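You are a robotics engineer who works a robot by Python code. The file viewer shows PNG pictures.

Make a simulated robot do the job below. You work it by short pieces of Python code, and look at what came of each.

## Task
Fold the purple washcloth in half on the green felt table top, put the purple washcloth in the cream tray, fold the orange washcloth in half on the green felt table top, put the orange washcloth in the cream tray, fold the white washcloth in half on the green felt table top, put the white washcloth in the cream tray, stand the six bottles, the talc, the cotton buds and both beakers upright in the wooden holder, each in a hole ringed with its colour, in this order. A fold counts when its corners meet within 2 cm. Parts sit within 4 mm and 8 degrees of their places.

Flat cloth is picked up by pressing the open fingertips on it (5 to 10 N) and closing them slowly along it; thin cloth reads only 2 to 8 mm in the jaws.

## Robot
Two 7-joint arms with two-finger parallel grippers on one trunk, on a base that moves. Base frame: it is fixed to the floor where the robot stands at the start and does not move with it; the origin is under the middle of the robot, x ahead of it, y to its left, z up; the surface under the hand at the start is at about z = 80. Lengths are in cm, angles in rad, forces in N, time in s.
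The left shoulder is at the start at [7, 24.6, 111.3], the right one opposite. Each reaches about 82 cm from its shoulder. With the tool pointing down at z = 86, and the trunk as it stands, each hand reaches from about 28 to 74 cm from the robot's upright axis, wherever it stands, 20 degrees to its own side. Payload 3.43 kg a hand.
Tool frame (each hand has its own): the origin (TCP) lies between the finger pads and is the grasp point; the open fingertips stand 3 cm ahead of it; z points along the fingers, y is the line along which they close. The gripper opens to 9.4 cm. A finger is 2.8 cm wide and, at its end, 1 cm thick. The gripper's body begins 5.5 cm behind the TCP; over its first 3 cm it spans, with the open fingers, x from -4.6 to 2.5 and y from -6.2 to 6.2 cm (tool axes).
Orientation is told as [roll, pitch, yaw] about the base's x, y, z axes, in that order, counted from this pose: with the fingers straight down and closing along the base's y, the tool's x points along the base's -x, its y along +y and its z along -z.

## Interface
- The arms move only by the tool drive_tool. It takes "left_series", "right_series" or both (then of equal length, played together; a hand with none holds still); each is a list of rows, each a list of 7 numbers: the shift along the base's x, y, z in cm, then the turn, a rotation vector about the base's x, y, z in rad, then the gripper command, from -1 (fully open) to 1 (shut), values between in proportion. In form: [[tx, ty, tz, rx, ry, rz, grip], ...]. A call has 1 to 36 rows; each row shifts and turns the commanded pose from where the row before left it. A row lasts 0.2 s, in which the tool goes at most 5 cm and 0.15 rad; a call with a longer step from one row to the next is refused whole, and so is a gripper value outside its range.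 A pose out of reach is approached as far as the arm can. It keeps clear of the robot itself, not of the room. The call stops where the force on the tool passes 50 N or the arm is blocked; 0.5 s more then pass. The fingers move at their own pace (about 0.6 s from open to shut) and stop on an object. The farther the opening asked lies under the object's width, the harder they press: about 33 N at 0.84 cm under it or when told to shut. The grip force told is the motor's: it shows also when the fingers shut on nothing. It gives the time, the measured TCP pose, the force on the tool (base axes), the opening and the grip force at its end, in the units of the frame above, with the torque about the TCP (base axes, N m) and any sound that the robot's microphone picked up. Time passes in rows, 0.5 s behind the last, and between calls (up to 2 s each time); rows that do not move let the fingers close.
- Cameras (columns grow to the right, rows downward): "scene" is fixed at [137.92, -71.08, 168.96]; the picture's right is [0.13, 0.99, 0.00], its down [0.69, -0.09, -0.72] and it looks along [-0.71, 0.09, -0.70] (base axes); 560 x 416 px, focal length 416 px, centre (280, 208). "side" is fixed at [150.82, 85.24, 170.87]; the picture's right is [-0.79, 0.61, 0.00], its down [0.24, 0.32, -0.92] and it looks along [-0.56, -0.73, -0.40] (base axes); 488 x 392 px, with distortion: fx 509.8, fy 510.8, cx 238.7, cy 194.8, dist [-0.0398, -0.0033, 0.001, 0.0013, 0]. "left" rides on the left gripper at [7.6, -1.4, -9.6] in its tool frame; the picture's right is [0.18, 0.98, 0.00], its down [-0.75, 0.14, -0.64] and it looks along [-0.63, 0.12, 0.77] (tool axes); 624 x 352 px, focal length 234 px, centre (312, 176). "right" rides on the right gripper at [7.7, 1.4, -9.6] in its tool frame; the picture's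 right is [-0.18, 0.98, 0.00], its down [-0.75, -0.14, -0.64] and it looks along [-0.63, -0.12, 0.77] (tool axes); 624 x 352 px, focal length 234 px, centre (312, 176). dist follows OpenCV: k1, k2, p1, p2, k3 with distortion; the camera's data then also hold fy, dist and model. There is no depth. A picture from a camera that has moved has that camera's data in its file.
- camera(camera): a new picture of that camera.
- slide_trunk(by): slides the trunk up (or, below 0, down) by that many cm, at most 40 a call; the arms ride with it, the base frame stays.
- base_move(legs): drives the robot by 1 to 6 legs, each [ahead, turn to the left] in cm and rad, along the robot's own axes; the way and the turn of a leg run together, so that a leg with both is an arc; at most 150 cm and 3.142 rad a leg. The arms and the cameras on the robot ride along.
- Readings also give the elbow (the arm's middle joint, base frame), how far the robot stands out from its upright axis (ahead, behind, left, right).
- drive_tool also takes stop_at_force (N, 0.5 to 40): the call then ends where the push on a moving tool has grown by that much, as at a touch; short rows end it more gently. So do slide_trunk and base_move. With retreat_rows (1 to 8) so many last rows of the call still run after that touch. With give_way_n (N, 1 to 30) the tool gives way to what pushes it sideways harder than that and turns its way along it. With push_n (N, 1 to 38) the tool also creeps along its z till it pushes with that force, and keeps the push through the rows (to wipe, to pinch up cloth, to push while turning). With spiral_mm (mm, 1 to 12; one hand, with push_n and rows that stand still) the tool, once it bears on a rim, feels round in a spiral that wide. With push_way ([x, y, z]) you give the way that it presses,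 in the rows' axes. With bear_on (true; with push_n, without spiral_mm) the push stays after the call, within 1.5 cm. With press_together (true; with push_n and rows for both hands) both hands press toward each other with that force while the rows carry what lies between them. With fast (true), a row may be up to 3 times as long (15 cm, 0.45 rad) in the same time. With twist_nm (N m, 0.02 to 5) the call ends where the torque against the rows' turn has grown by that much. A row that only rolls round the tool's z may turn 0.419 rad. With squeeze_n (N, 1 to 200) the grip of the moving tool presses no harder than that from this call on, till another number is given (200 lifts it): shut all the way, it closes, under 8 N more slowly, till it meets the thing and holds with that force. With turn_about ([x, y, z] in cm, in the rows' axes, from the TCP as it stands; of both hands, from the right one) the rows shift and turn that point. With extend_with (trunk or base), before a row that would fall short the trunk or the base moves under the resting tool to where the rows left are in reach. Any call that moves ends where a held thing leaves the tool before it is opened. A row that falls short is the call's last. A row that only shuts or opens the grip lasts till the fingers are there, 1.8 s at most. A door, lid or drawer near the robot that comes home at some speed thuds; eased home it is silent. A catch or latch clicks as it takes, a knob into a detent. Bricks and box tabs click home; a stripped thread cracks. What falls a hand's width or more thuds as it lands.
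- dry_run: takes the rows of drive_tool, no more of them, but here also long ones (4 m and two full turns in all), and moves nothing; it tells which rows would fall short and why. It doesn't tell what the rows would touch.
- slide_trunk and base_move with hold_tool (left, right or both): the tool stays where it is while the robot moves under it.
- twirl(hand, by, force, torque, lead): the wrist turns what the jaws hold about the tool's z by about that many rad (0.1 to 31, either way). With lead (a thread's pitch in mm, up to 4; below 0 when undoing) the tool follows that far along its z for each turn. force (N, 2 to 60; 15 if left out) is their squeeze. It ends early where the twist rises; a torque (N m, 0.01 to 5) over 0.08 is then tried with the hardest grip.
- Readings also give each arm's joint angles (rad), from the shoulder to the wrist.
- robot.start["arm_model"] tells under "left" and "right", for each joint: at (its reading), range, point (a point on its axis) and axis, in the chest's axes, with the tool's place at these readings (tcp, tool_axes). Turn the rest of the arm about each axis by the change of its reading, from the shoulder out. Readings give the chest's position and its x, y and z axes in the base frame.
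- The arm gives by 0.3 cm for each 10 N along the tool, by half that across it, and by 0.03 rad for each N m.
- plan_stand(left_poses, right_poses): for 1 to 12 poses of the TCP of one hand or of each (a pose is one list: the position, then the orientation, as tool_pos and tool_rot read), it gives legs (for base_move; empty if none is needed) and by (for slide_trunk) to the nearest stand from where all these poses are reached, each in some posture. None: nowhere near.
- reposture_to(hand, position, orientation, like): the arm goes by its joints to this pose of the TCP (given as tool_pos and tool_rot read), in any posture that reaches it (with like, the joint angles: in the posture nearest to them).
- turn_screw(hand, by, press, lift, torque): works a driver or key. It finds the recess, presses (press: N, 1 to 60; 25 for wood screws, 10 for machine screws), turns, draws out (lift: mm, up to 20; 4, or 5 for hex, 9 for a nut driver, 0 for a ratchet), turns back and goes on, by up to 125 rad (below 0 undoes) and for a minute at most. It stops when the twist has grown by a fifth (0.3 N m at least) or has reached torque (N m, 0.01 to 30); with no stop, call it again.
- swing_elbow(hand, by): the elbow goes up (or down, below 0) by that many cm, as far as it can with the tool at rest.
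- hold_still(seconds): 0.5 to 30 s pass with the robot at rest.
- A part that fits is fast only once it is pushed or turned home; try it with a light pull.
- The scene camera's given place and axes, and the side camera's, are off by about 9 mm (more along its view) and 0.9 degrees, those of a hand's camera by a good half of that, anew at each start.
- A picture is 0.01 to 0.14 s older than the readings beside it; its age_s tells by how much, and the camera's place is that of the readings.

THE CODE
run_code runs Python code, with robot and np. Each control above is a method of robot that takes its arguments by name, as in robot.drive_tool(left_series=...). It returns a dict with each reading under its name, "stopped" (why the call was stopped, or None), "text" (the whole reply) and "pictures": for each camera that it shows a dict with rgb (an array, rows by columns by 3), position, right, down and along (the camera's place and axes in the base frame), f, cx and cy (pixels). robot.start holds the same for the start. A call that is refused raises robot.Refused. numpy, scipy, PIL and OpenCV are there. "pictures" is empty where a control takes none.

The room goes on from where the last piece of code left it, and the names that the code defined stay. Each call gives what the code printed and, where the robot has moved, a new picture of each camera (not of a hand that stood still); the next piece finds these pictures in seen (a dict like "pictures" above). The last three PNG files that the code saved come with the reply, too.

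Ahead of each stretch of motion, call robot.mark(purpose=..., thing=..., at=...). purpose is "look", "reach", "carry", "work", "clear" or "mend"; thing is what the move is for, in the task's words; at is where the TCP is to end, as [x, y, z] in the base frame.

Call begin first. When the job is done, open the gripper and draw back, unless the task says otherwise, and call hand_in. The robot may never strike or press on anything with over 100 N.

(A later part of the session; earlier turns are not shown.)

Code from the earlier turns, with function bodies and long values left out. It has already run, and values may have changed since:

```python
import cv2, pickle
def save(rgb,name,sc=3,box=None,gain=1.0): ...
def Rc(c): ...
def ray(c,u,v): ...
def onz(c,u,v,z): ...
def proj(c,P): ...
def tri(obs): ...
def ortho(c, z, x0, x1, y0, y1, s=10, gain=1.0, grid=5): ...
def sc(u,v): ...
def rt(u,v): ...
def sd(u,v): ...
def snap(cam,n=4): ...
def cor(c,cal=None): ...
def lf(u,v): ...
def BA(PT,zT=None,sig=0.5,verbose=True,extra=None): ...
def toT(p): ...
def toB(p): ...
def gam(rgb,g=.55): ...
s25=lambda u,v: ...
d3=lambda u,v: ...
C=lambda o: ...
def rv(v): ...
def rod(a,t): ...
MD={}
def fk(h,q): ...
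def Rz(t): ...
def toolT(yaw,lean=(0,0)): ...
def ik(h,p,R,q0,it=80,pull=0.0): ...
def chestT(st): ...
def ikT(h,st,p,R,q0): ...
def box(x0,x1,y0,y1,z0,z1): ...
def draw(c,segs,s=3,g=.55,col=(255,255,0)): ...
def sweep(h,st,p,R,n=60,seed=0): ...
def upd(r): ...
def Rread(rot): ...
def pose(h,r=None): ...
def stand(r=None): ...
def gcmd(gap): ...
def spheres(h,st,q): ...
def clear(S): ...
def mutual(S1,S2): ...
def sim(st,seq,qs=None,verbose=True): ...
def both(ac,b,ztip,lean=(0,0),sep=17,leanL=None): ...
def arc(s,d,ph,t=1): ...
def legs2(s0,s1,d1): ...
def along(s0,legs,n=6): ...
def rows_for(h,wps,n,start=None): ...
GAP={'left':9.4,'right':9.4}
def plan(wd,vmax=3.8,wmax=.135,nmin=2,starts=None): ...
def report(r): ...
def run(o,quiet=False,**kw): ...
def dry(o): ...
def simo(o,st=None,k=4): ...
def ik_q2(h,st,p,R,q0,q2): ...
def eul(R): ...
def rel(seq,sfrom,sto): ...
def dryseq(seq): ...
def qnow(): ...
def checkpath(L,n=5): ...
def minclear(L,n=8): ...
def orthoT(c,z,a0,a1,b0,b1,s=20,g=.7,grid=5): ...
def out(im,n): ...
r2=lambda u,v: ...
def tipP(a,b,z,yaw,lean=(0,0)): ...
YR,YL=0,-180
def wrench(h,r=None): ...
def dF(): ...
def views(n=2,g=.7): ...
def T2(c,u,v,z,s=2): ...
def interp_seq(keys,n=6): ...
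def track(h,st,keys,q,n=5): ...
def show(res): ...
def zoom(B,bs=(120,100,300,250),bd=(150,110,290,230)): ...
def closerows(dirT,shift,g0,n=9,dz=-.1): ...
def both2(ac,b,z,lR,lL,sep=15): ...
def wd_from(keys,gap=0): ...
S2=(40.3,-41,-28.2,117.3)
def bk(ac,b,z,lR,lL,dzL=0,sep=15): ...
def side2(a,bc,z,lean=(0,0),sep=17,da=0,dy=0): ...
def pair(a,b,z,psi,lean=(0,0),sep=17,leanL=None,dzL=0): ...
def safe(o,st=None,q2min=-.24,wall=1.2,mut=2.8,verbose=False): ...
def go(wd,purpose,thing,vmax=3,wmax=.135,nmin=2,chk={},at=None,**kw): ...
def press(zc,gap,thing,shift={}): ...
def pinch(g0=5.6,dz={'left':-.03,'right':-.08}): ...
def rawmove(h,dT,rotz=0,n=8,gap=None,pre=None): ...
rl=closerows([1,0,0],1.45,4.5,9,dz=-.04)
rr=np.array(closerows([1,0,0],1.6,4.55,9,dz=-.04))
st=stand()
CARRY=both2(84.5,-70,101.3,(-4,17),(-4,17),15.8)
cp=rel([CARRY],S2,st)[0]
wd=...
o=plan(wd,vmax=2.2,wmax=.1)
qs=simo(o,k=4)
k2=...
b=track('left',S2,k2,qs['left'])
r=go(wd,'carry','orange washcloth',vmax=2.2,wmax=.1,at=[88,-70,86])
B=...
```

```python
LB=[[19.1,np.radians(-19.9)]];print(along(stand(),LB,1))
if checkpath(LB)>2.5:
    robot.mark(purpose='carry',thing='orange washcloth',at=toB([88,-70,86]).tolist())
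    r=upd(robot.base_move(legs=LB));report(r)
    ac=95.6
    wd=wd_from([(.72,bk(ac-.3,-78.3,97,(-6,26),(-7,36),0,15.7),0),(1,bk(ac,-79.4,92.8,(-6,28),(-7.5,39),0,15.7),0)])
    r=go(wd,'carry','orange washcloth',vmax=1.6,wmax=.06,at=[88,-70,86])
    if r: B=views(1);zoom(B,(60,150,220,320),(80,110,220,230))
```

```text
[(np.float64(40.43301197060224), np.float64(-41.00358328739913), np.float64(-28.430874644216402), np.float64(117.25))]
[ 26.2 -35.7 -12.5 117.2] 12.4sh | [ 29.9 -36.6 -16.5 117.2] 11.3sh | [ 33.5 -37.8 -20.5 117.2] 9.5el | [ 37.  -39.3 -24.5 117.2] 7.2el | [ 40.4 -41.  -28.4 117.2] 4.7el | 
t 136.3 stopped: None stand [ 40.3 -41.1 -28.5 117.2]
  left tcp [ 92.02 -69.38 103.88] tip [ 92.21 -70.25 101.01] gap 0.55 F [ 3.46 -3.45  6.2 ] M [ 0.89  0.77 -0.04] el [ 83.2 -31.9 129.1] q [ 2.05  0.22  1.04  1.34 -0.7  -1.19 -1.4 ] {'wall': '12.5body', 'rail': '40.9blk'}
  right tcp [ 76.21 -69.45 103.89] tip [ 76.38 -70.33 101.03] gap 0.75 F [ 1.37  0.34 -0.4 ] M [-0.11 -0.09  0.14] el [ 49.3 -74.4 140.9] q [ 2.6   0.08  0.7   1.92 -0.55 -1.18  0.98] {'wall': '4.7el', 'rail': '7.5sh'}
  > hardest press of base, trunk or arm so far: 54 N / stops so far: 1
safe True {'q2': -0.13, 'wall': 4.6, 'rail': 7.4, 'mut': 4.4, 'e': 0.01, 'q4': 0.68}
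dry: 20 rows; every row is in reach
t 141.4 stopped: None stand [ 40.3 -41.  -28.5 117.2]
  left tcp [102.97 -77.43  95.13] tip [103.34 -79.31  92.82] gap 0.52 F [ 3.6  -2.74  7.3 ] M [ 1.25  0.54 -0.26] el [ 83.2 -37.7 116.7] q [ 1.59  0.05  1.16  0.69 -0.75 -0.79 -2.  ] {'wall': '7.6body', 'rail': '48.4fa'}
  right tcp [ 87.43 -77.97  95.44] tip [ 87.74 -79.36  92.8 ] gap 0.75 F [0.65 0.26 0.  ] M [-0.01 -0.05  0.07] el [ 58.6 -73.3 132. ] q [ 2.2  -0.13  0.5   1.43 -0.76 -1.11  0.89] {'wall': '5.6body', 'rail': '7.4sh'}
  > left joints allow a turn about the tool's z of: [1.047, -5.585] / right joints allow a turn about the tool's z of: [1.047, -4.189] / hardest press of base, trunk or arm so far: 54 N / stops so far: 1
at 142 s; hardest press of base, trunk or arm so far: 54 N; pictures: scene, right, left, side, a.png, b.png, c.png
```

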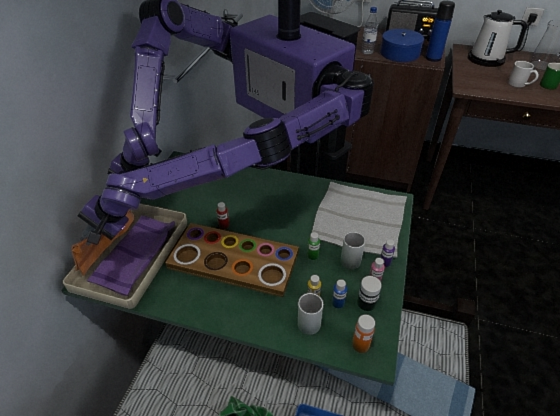

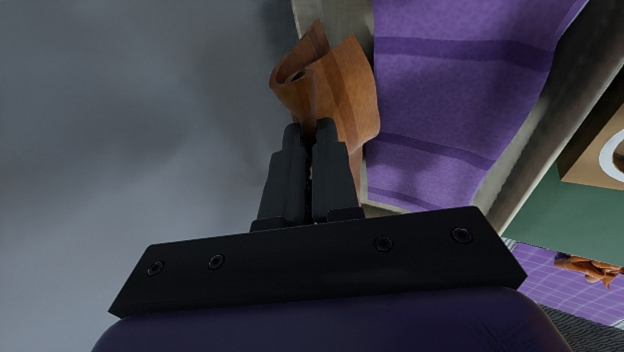

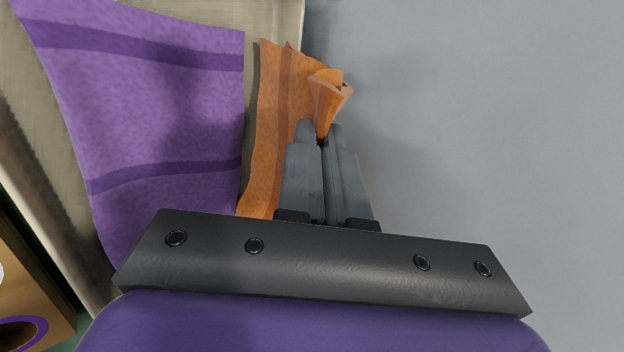

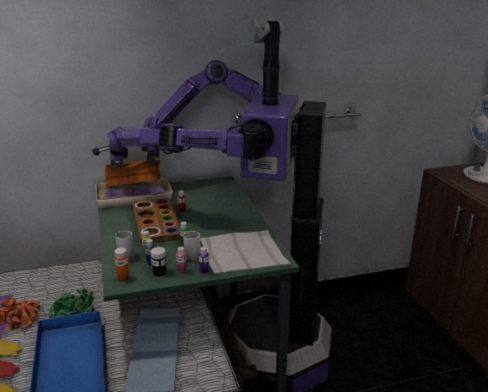

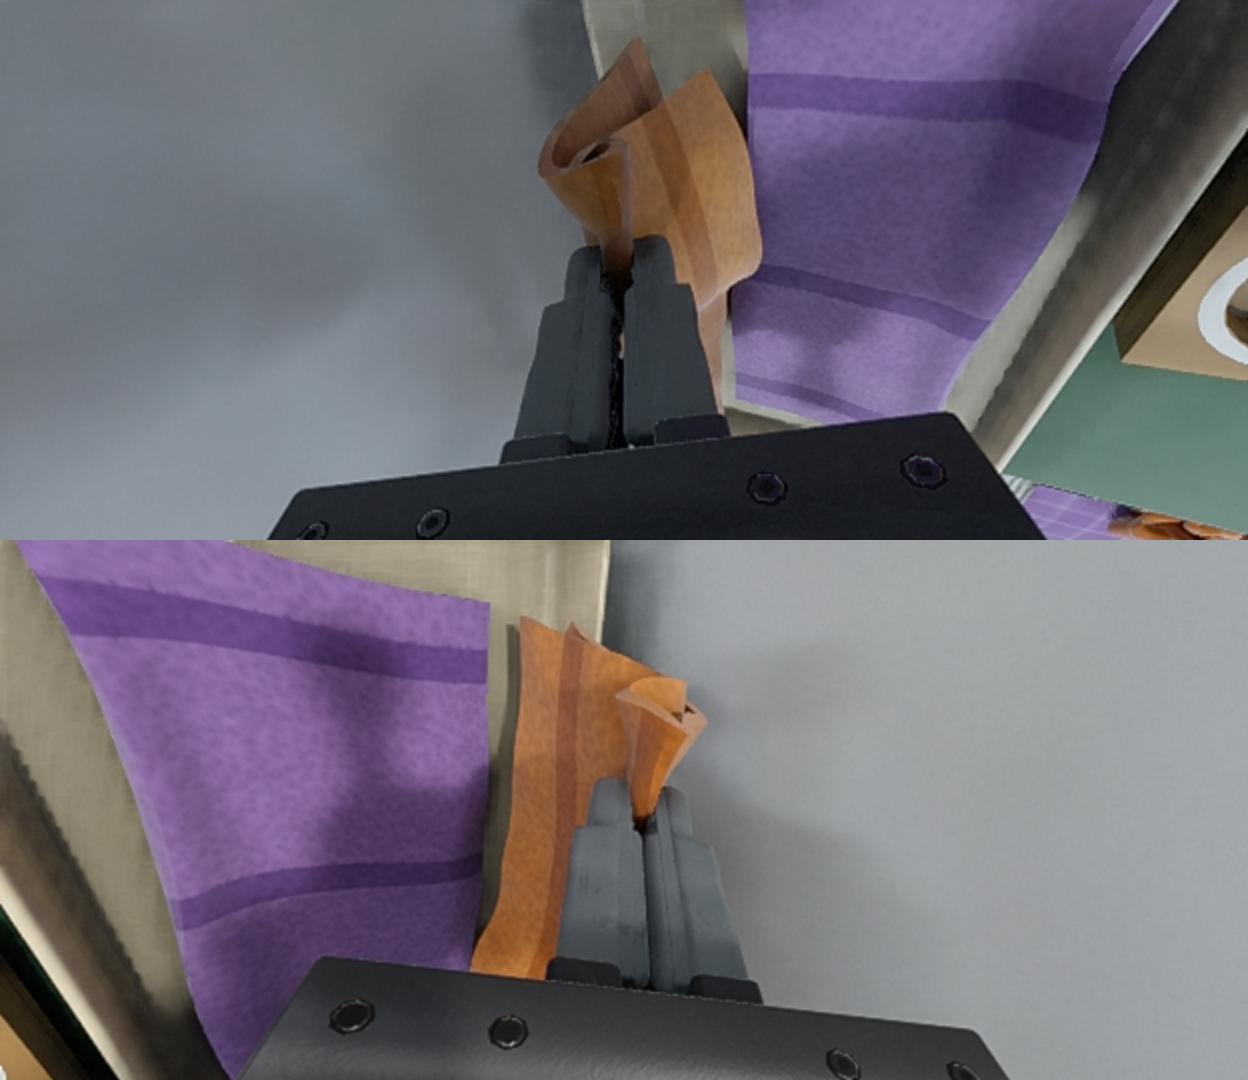

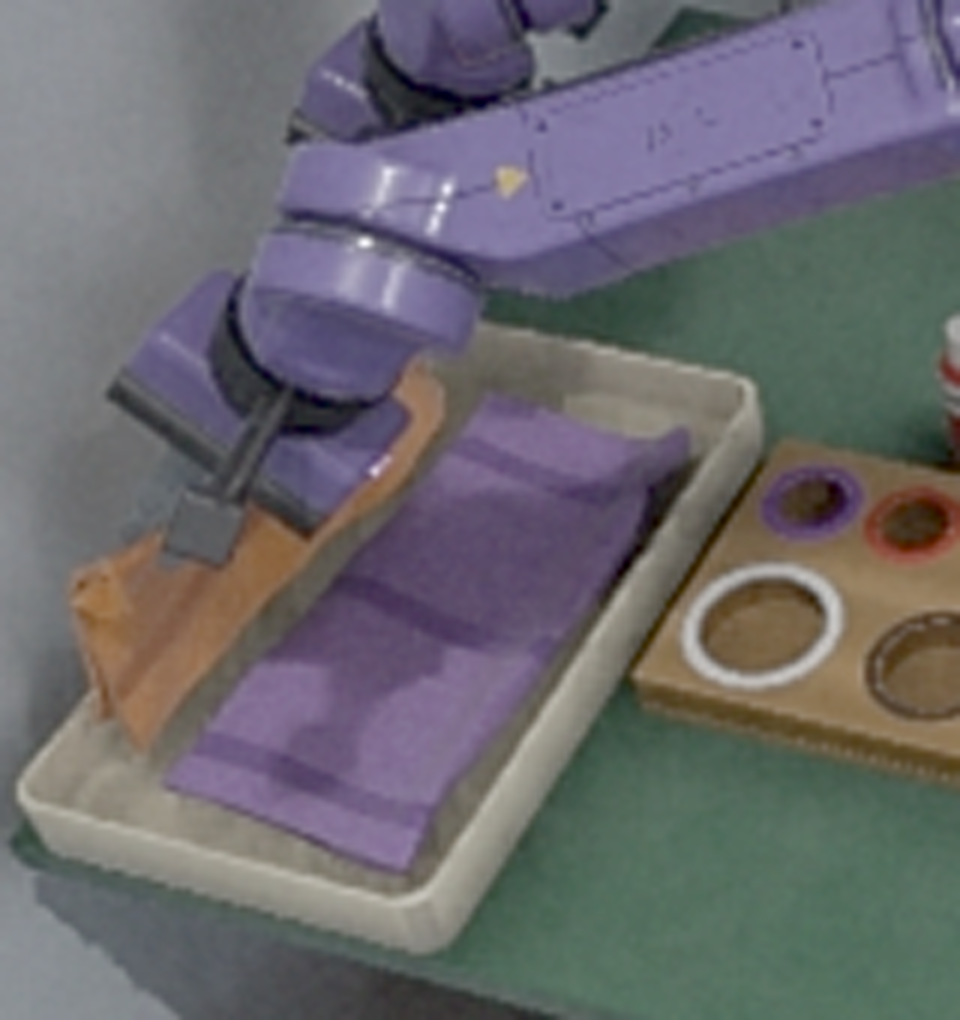

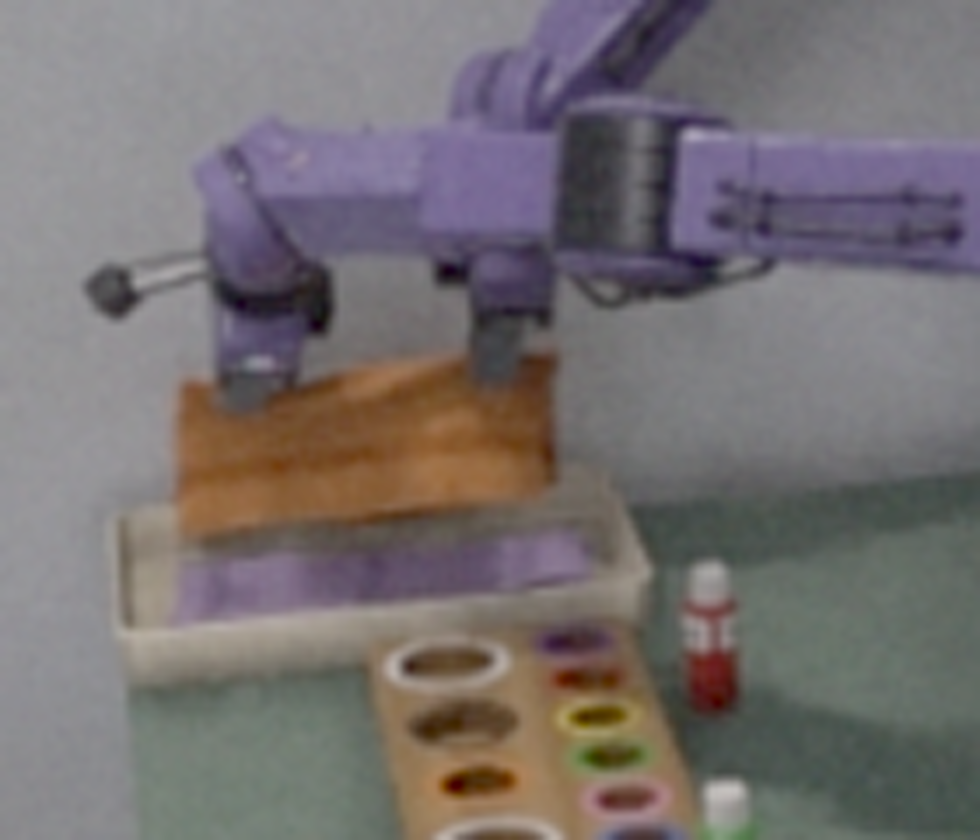

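```python
ac=95.7
wd=wd_from([(.22,bk(ac,-79,90.3,(-5,26),(-7,38),0,15.7),0),(.48,bk(ac,-76.5,88.2,(-4,21),(-6,32),0,15.7),0),(.7,bk(ac,-73.7,85.7,(-4,17),(-6,27),0,15.7),0),(.87,bk(ac,-71.8,83.9,(-4,14),(-6,24),0,15.7),0),(1,bk(ac,-70.8,83.0,(-4,13),(-6,22),0,15.7),0)])
r=go(wd,'carry','orange washcloth',vmax=1.2,wmax=.06)
if r: B=views(1);zoom(B,(60,150,220,320),(80,110,220,230))
```

```text
safe True {'q2': -0.16, 'wall': 5.0, 'rail': 7.4, 'mut': 4.2, 'e': 0.01, 'q4': 0.59}
dry: 17 rows; every row is in reach
t 145.9 stopped: None stand [ 40.3 -41.  -28.5 117.3]
  left tcp [103.32 -69.68  85.77] tip [103.61 -70.83  83.01] gap 0.52 F [ 3.85 -3.08  7.  ] M [ 0.79  0.68 -0.15] el [ 83.9 -36.1 114.5] q [ 1.52  0.11  1.06  0.74 -0.82 -0.94 -1.9 ] {'wall': '13.1body', 'rail': '50.1fa'}
  right tcp [ 87.64 -70.07  85.97] tip [ 87.83 -70.78  83.06] gap 0.75 F [ 1.04 -0.44 -0.5 ] M [-0.11 -0.05  0.04] el [ 61.6 -73.3 125.6] q [ 1.96 -0.17  0.57  1.3  -0.71 -1.02  0.86] {'wall': '5.9el', 'rail': '7.5sh'}
  > left joints allow a turn about the tool's z of: [1.222, -5.411] / right joints allow a turn about the tool's z of: [1.396, -4.189] / hardest press of base, trunk or arm so far: 54 N / stops so far: 1
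at 146 s; hardest press of base, trunk or arm so far: 54 N; pictures: scene, right, left, side, a.png, b.png, c.png
```

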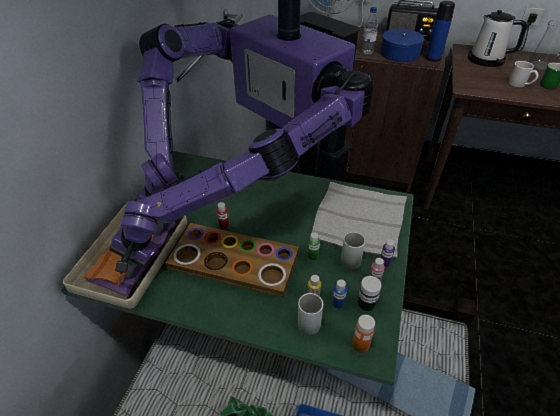

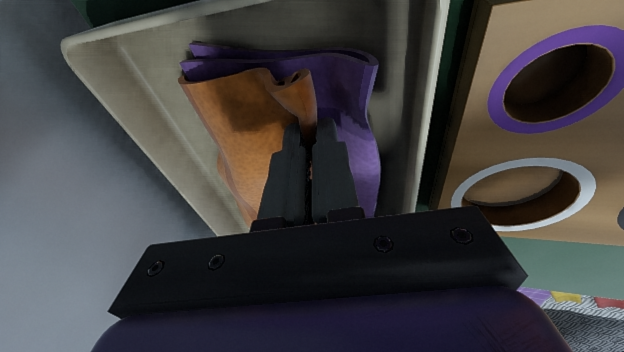

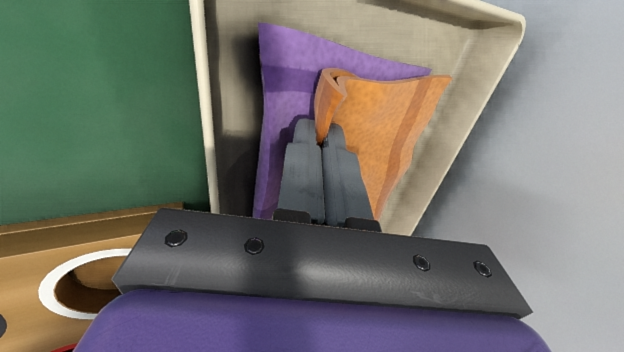

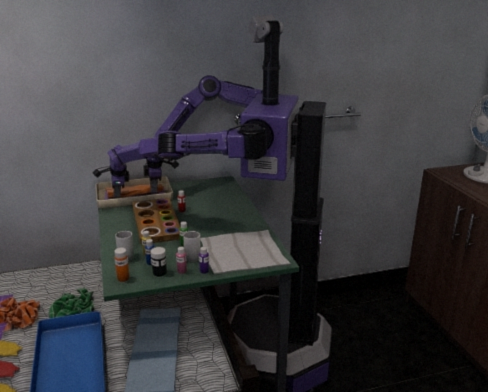

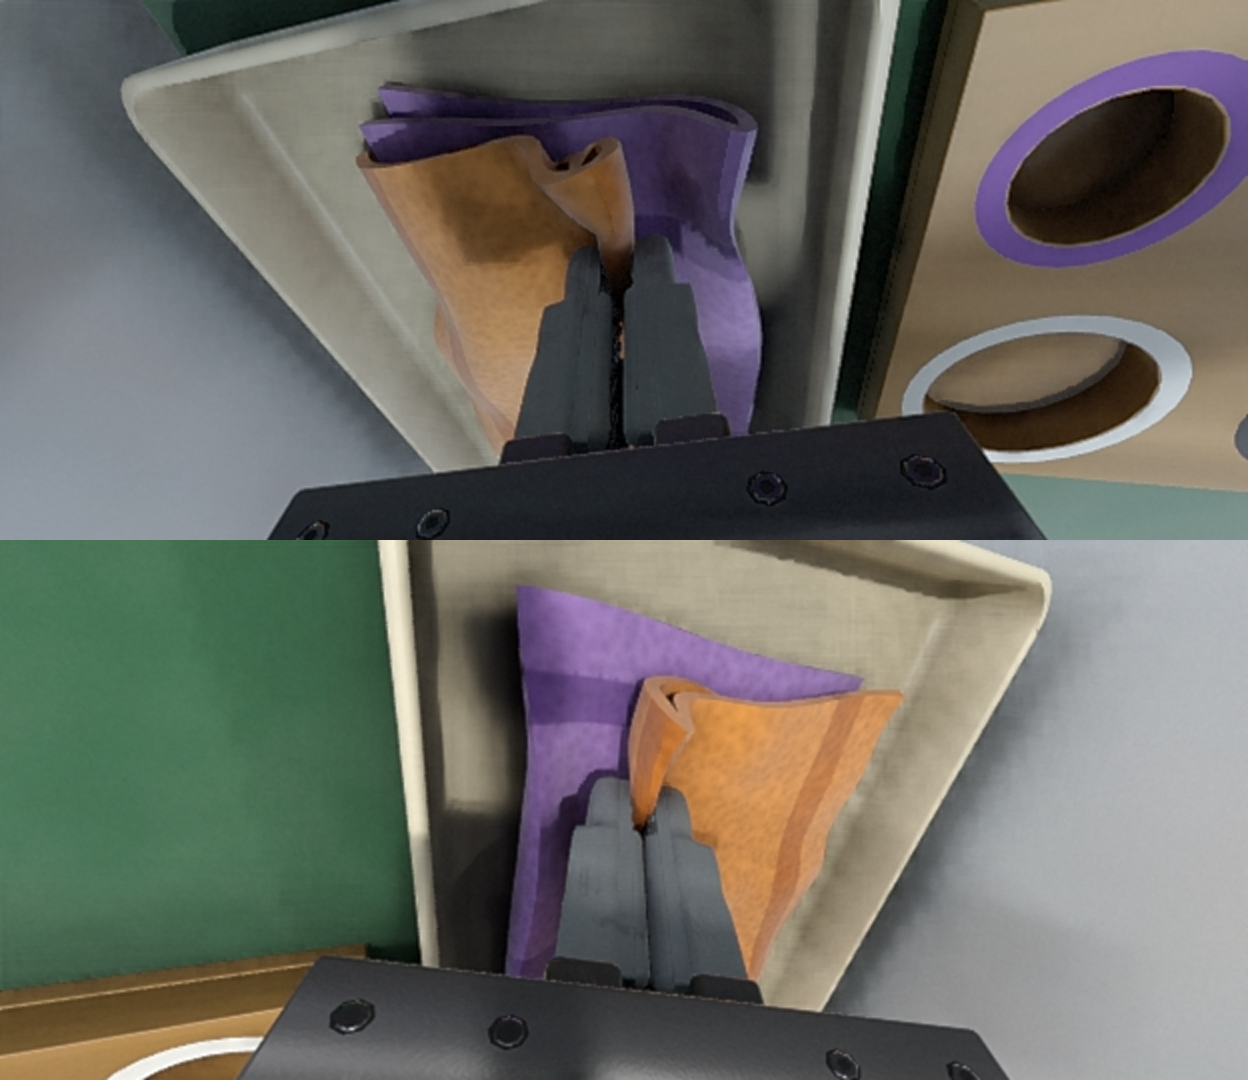

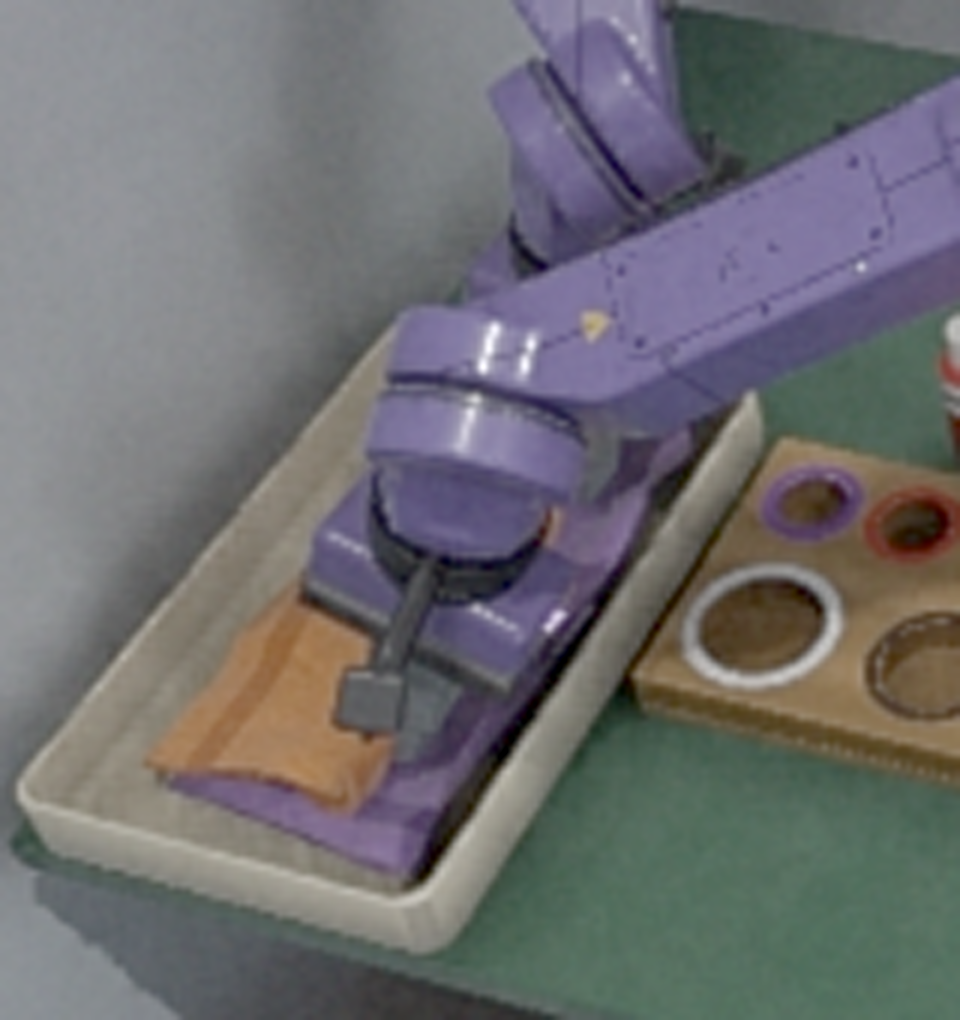

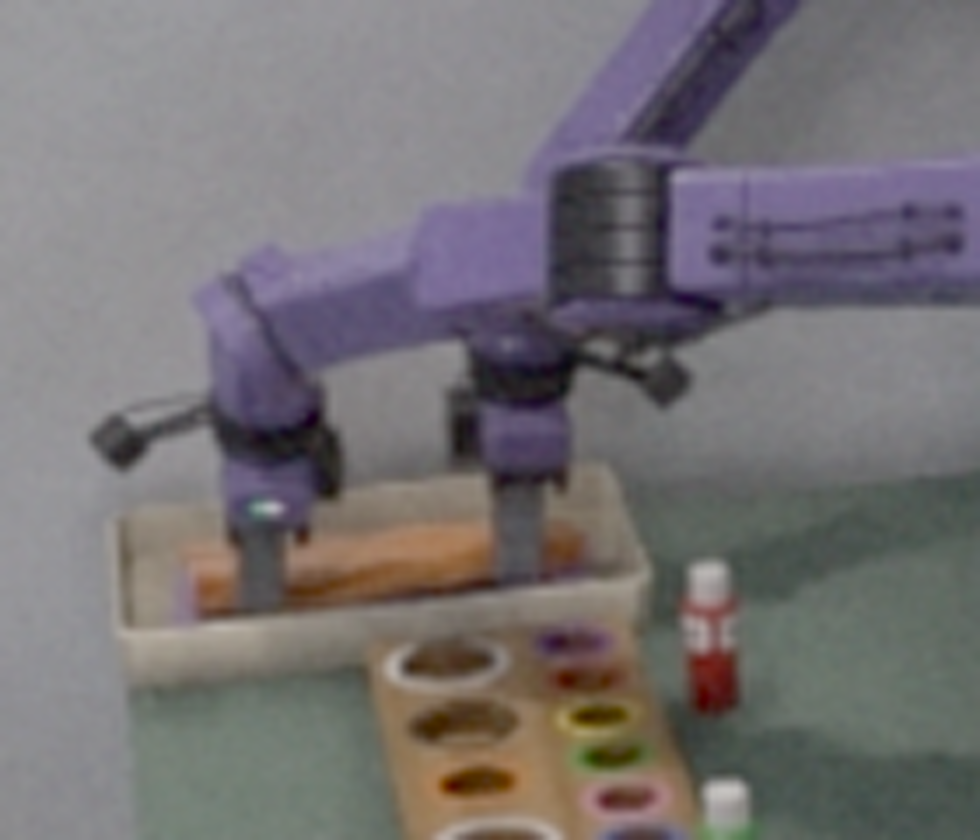

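```python
B={k:snap(k,8) for k in['right','left','scene','side']}
save(gam(B['right']['rgb'],.6),'a.png',7,(160,30,340,240));save(gam(B['left']['rgb'],.8),'b.png',7,(300,50,470,240))
out(np.hstack([orthoT(B['right'],81.6,79,112,-86,-64,30),orthoT(B['left'],81.6,79,112,-86,-64,30)]),'c.png')
```

```text
at 146 s; hardest press of base, trunk or arm so far: 54 N; pictures: a.png, b.png, c.png
```

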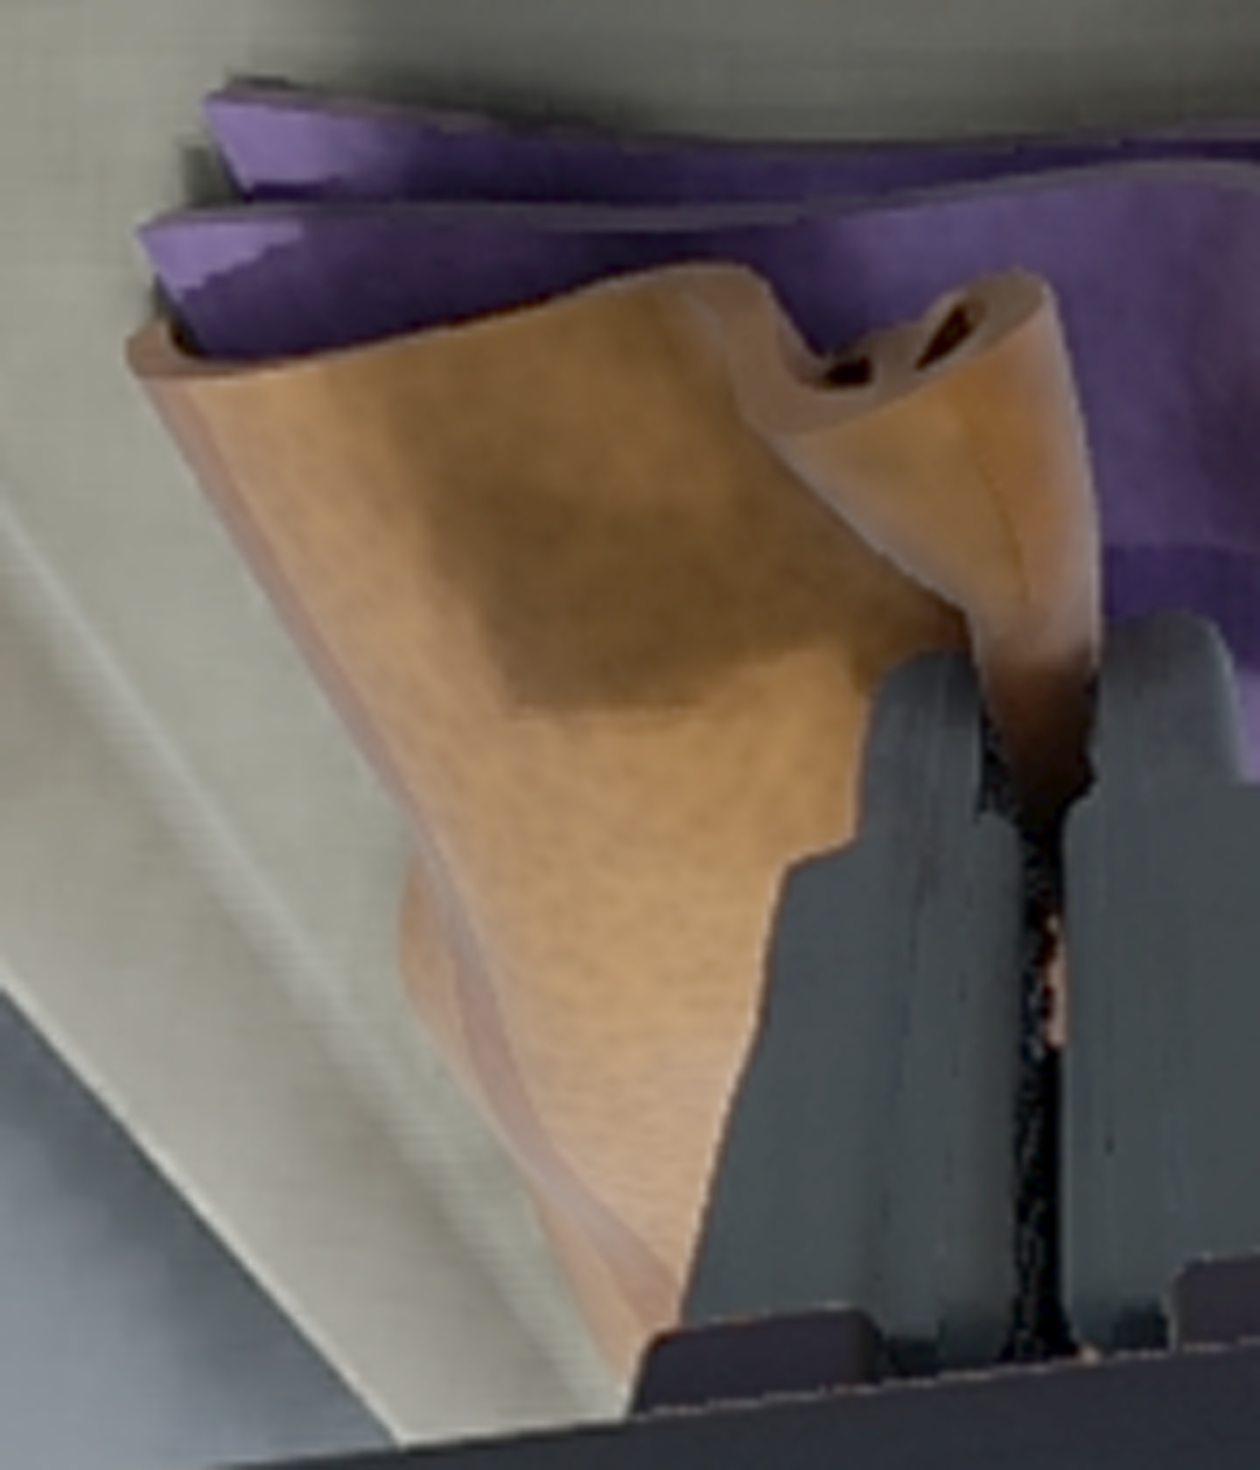

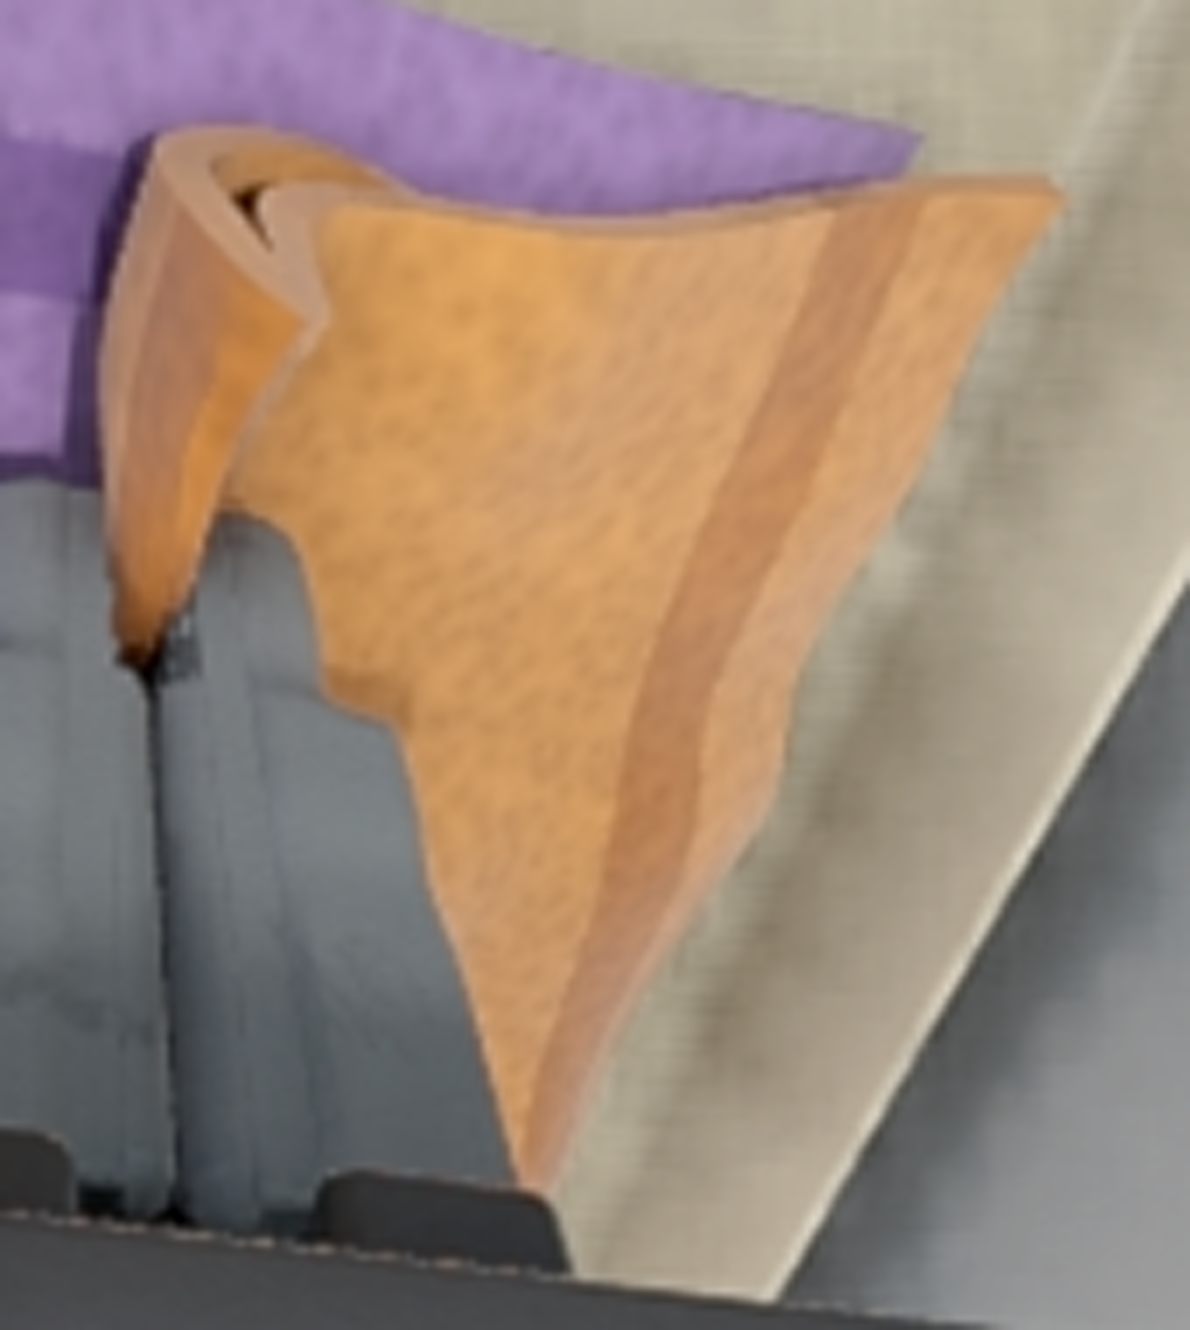

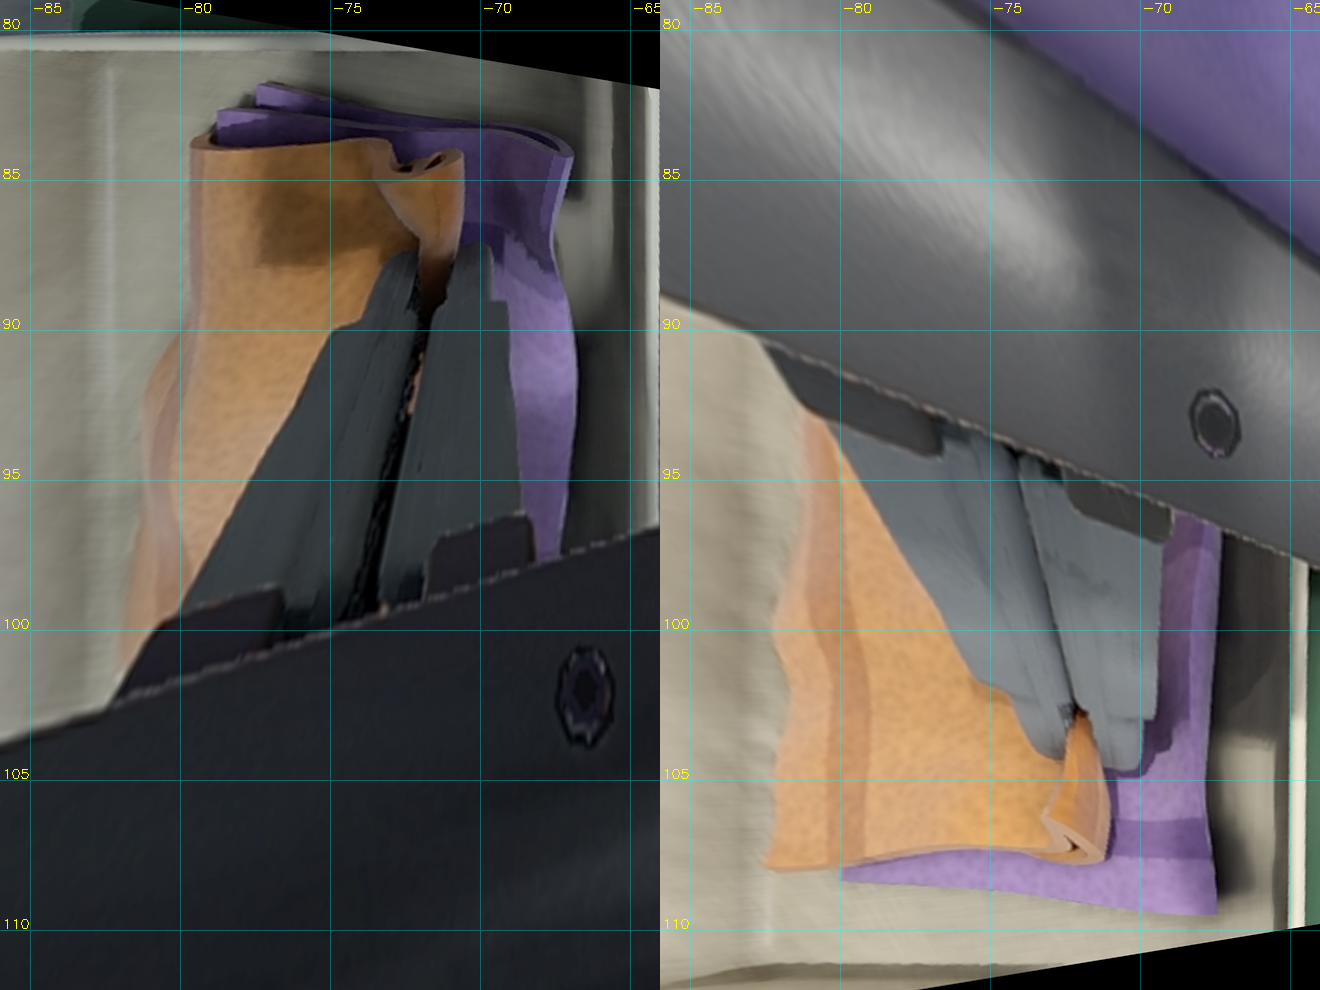

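```python
def bk2(ac,bR,bL,z,lR,lL,sep=15.7,dzL=0):
    return {'right':tipP(ac-sep/2,bR,z,YR,lR),'left':tipP(ac+sep/2,bL,z+dzL,YL,lL)}
wd=wd_from([(.35,bk2(ac,-73.3,-73.3,87.3,(-4,15),(-6,27)),0),(.7,bk2(ac,-77,-77,91.3,(-4,19),(-6.5,34)),0),(1,bk2(ac,-80,-79.3,92.6,(-4,22),(-7,38)),0)])
r=go(wd,'mend','orange washcloth',vmax=1.4,wmax=.06)
if r:
    B={k:snap(k,3) for k in['right','left','scene','side']}
    out(np.hstack([cv2.resize(gam(B['right']['rgb'][0:170,240:400],.6),None,fx=5,fy=5,interpolation=cv2.INTER_CUBIC),cv2.resize(B['left']['rgb'][0:170,220:380],None,fx=5,fy=5,interpolation=cv2.INTER_CUBIC)]),'a.png');zoom(B,(60,150,220,320),(80,110,220,230))
```

```text
safe True {'q2': -0.17, 'wall': 3.3, 'rail': 7.4, 'mut': 4.2, 'e': 0.01, 'q4': 0.62}
dry: 14 rows; every row is in reach
t 149.2 stopped: None stand [ 40.3 -41.  -28.5 117.2]
  left tcp [103.18 -77.46  94.96] tip [103.54 -79.28  92.6 ] gap 0.52 F [ 3.12 -2.62  6.9 ] M [ 1.17  0.48 -0.21] el [ 82.6 -38.5 116.2] q [ 1.58  0.02  1.19  0.63 -0.74 -0.85 -2.  ] {'wall': '7.4body', 'rail': '47.9el'}
  right tcp [ 87.65 -78.9   95.33] tip [ 87.86 -80.01  92.55] gap 0.75 F [ 0.51  0.86 -0.9 ] M [-0.11 -0.08  0.05] el [ 58.3 -75.7 131.1] q [ 2.16 -0.04  0.53  1.37 -0.69 -1.15  0.78] {'wall': '3.4el', 'rail': '7.4sh'}
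  > left joints allow a turn about the tool's z of: [1.047, -5.411] / right joints allow a turn about the tool's z of: [1.745, -4.014] / hardest press of base, trunk or arm so far: 54 N / stops so far: 1
at 149 s; hardest press of base, trunk or arm so far: 54 N; pictures: scene, right, left, side, a.png, b.png, c.png
```

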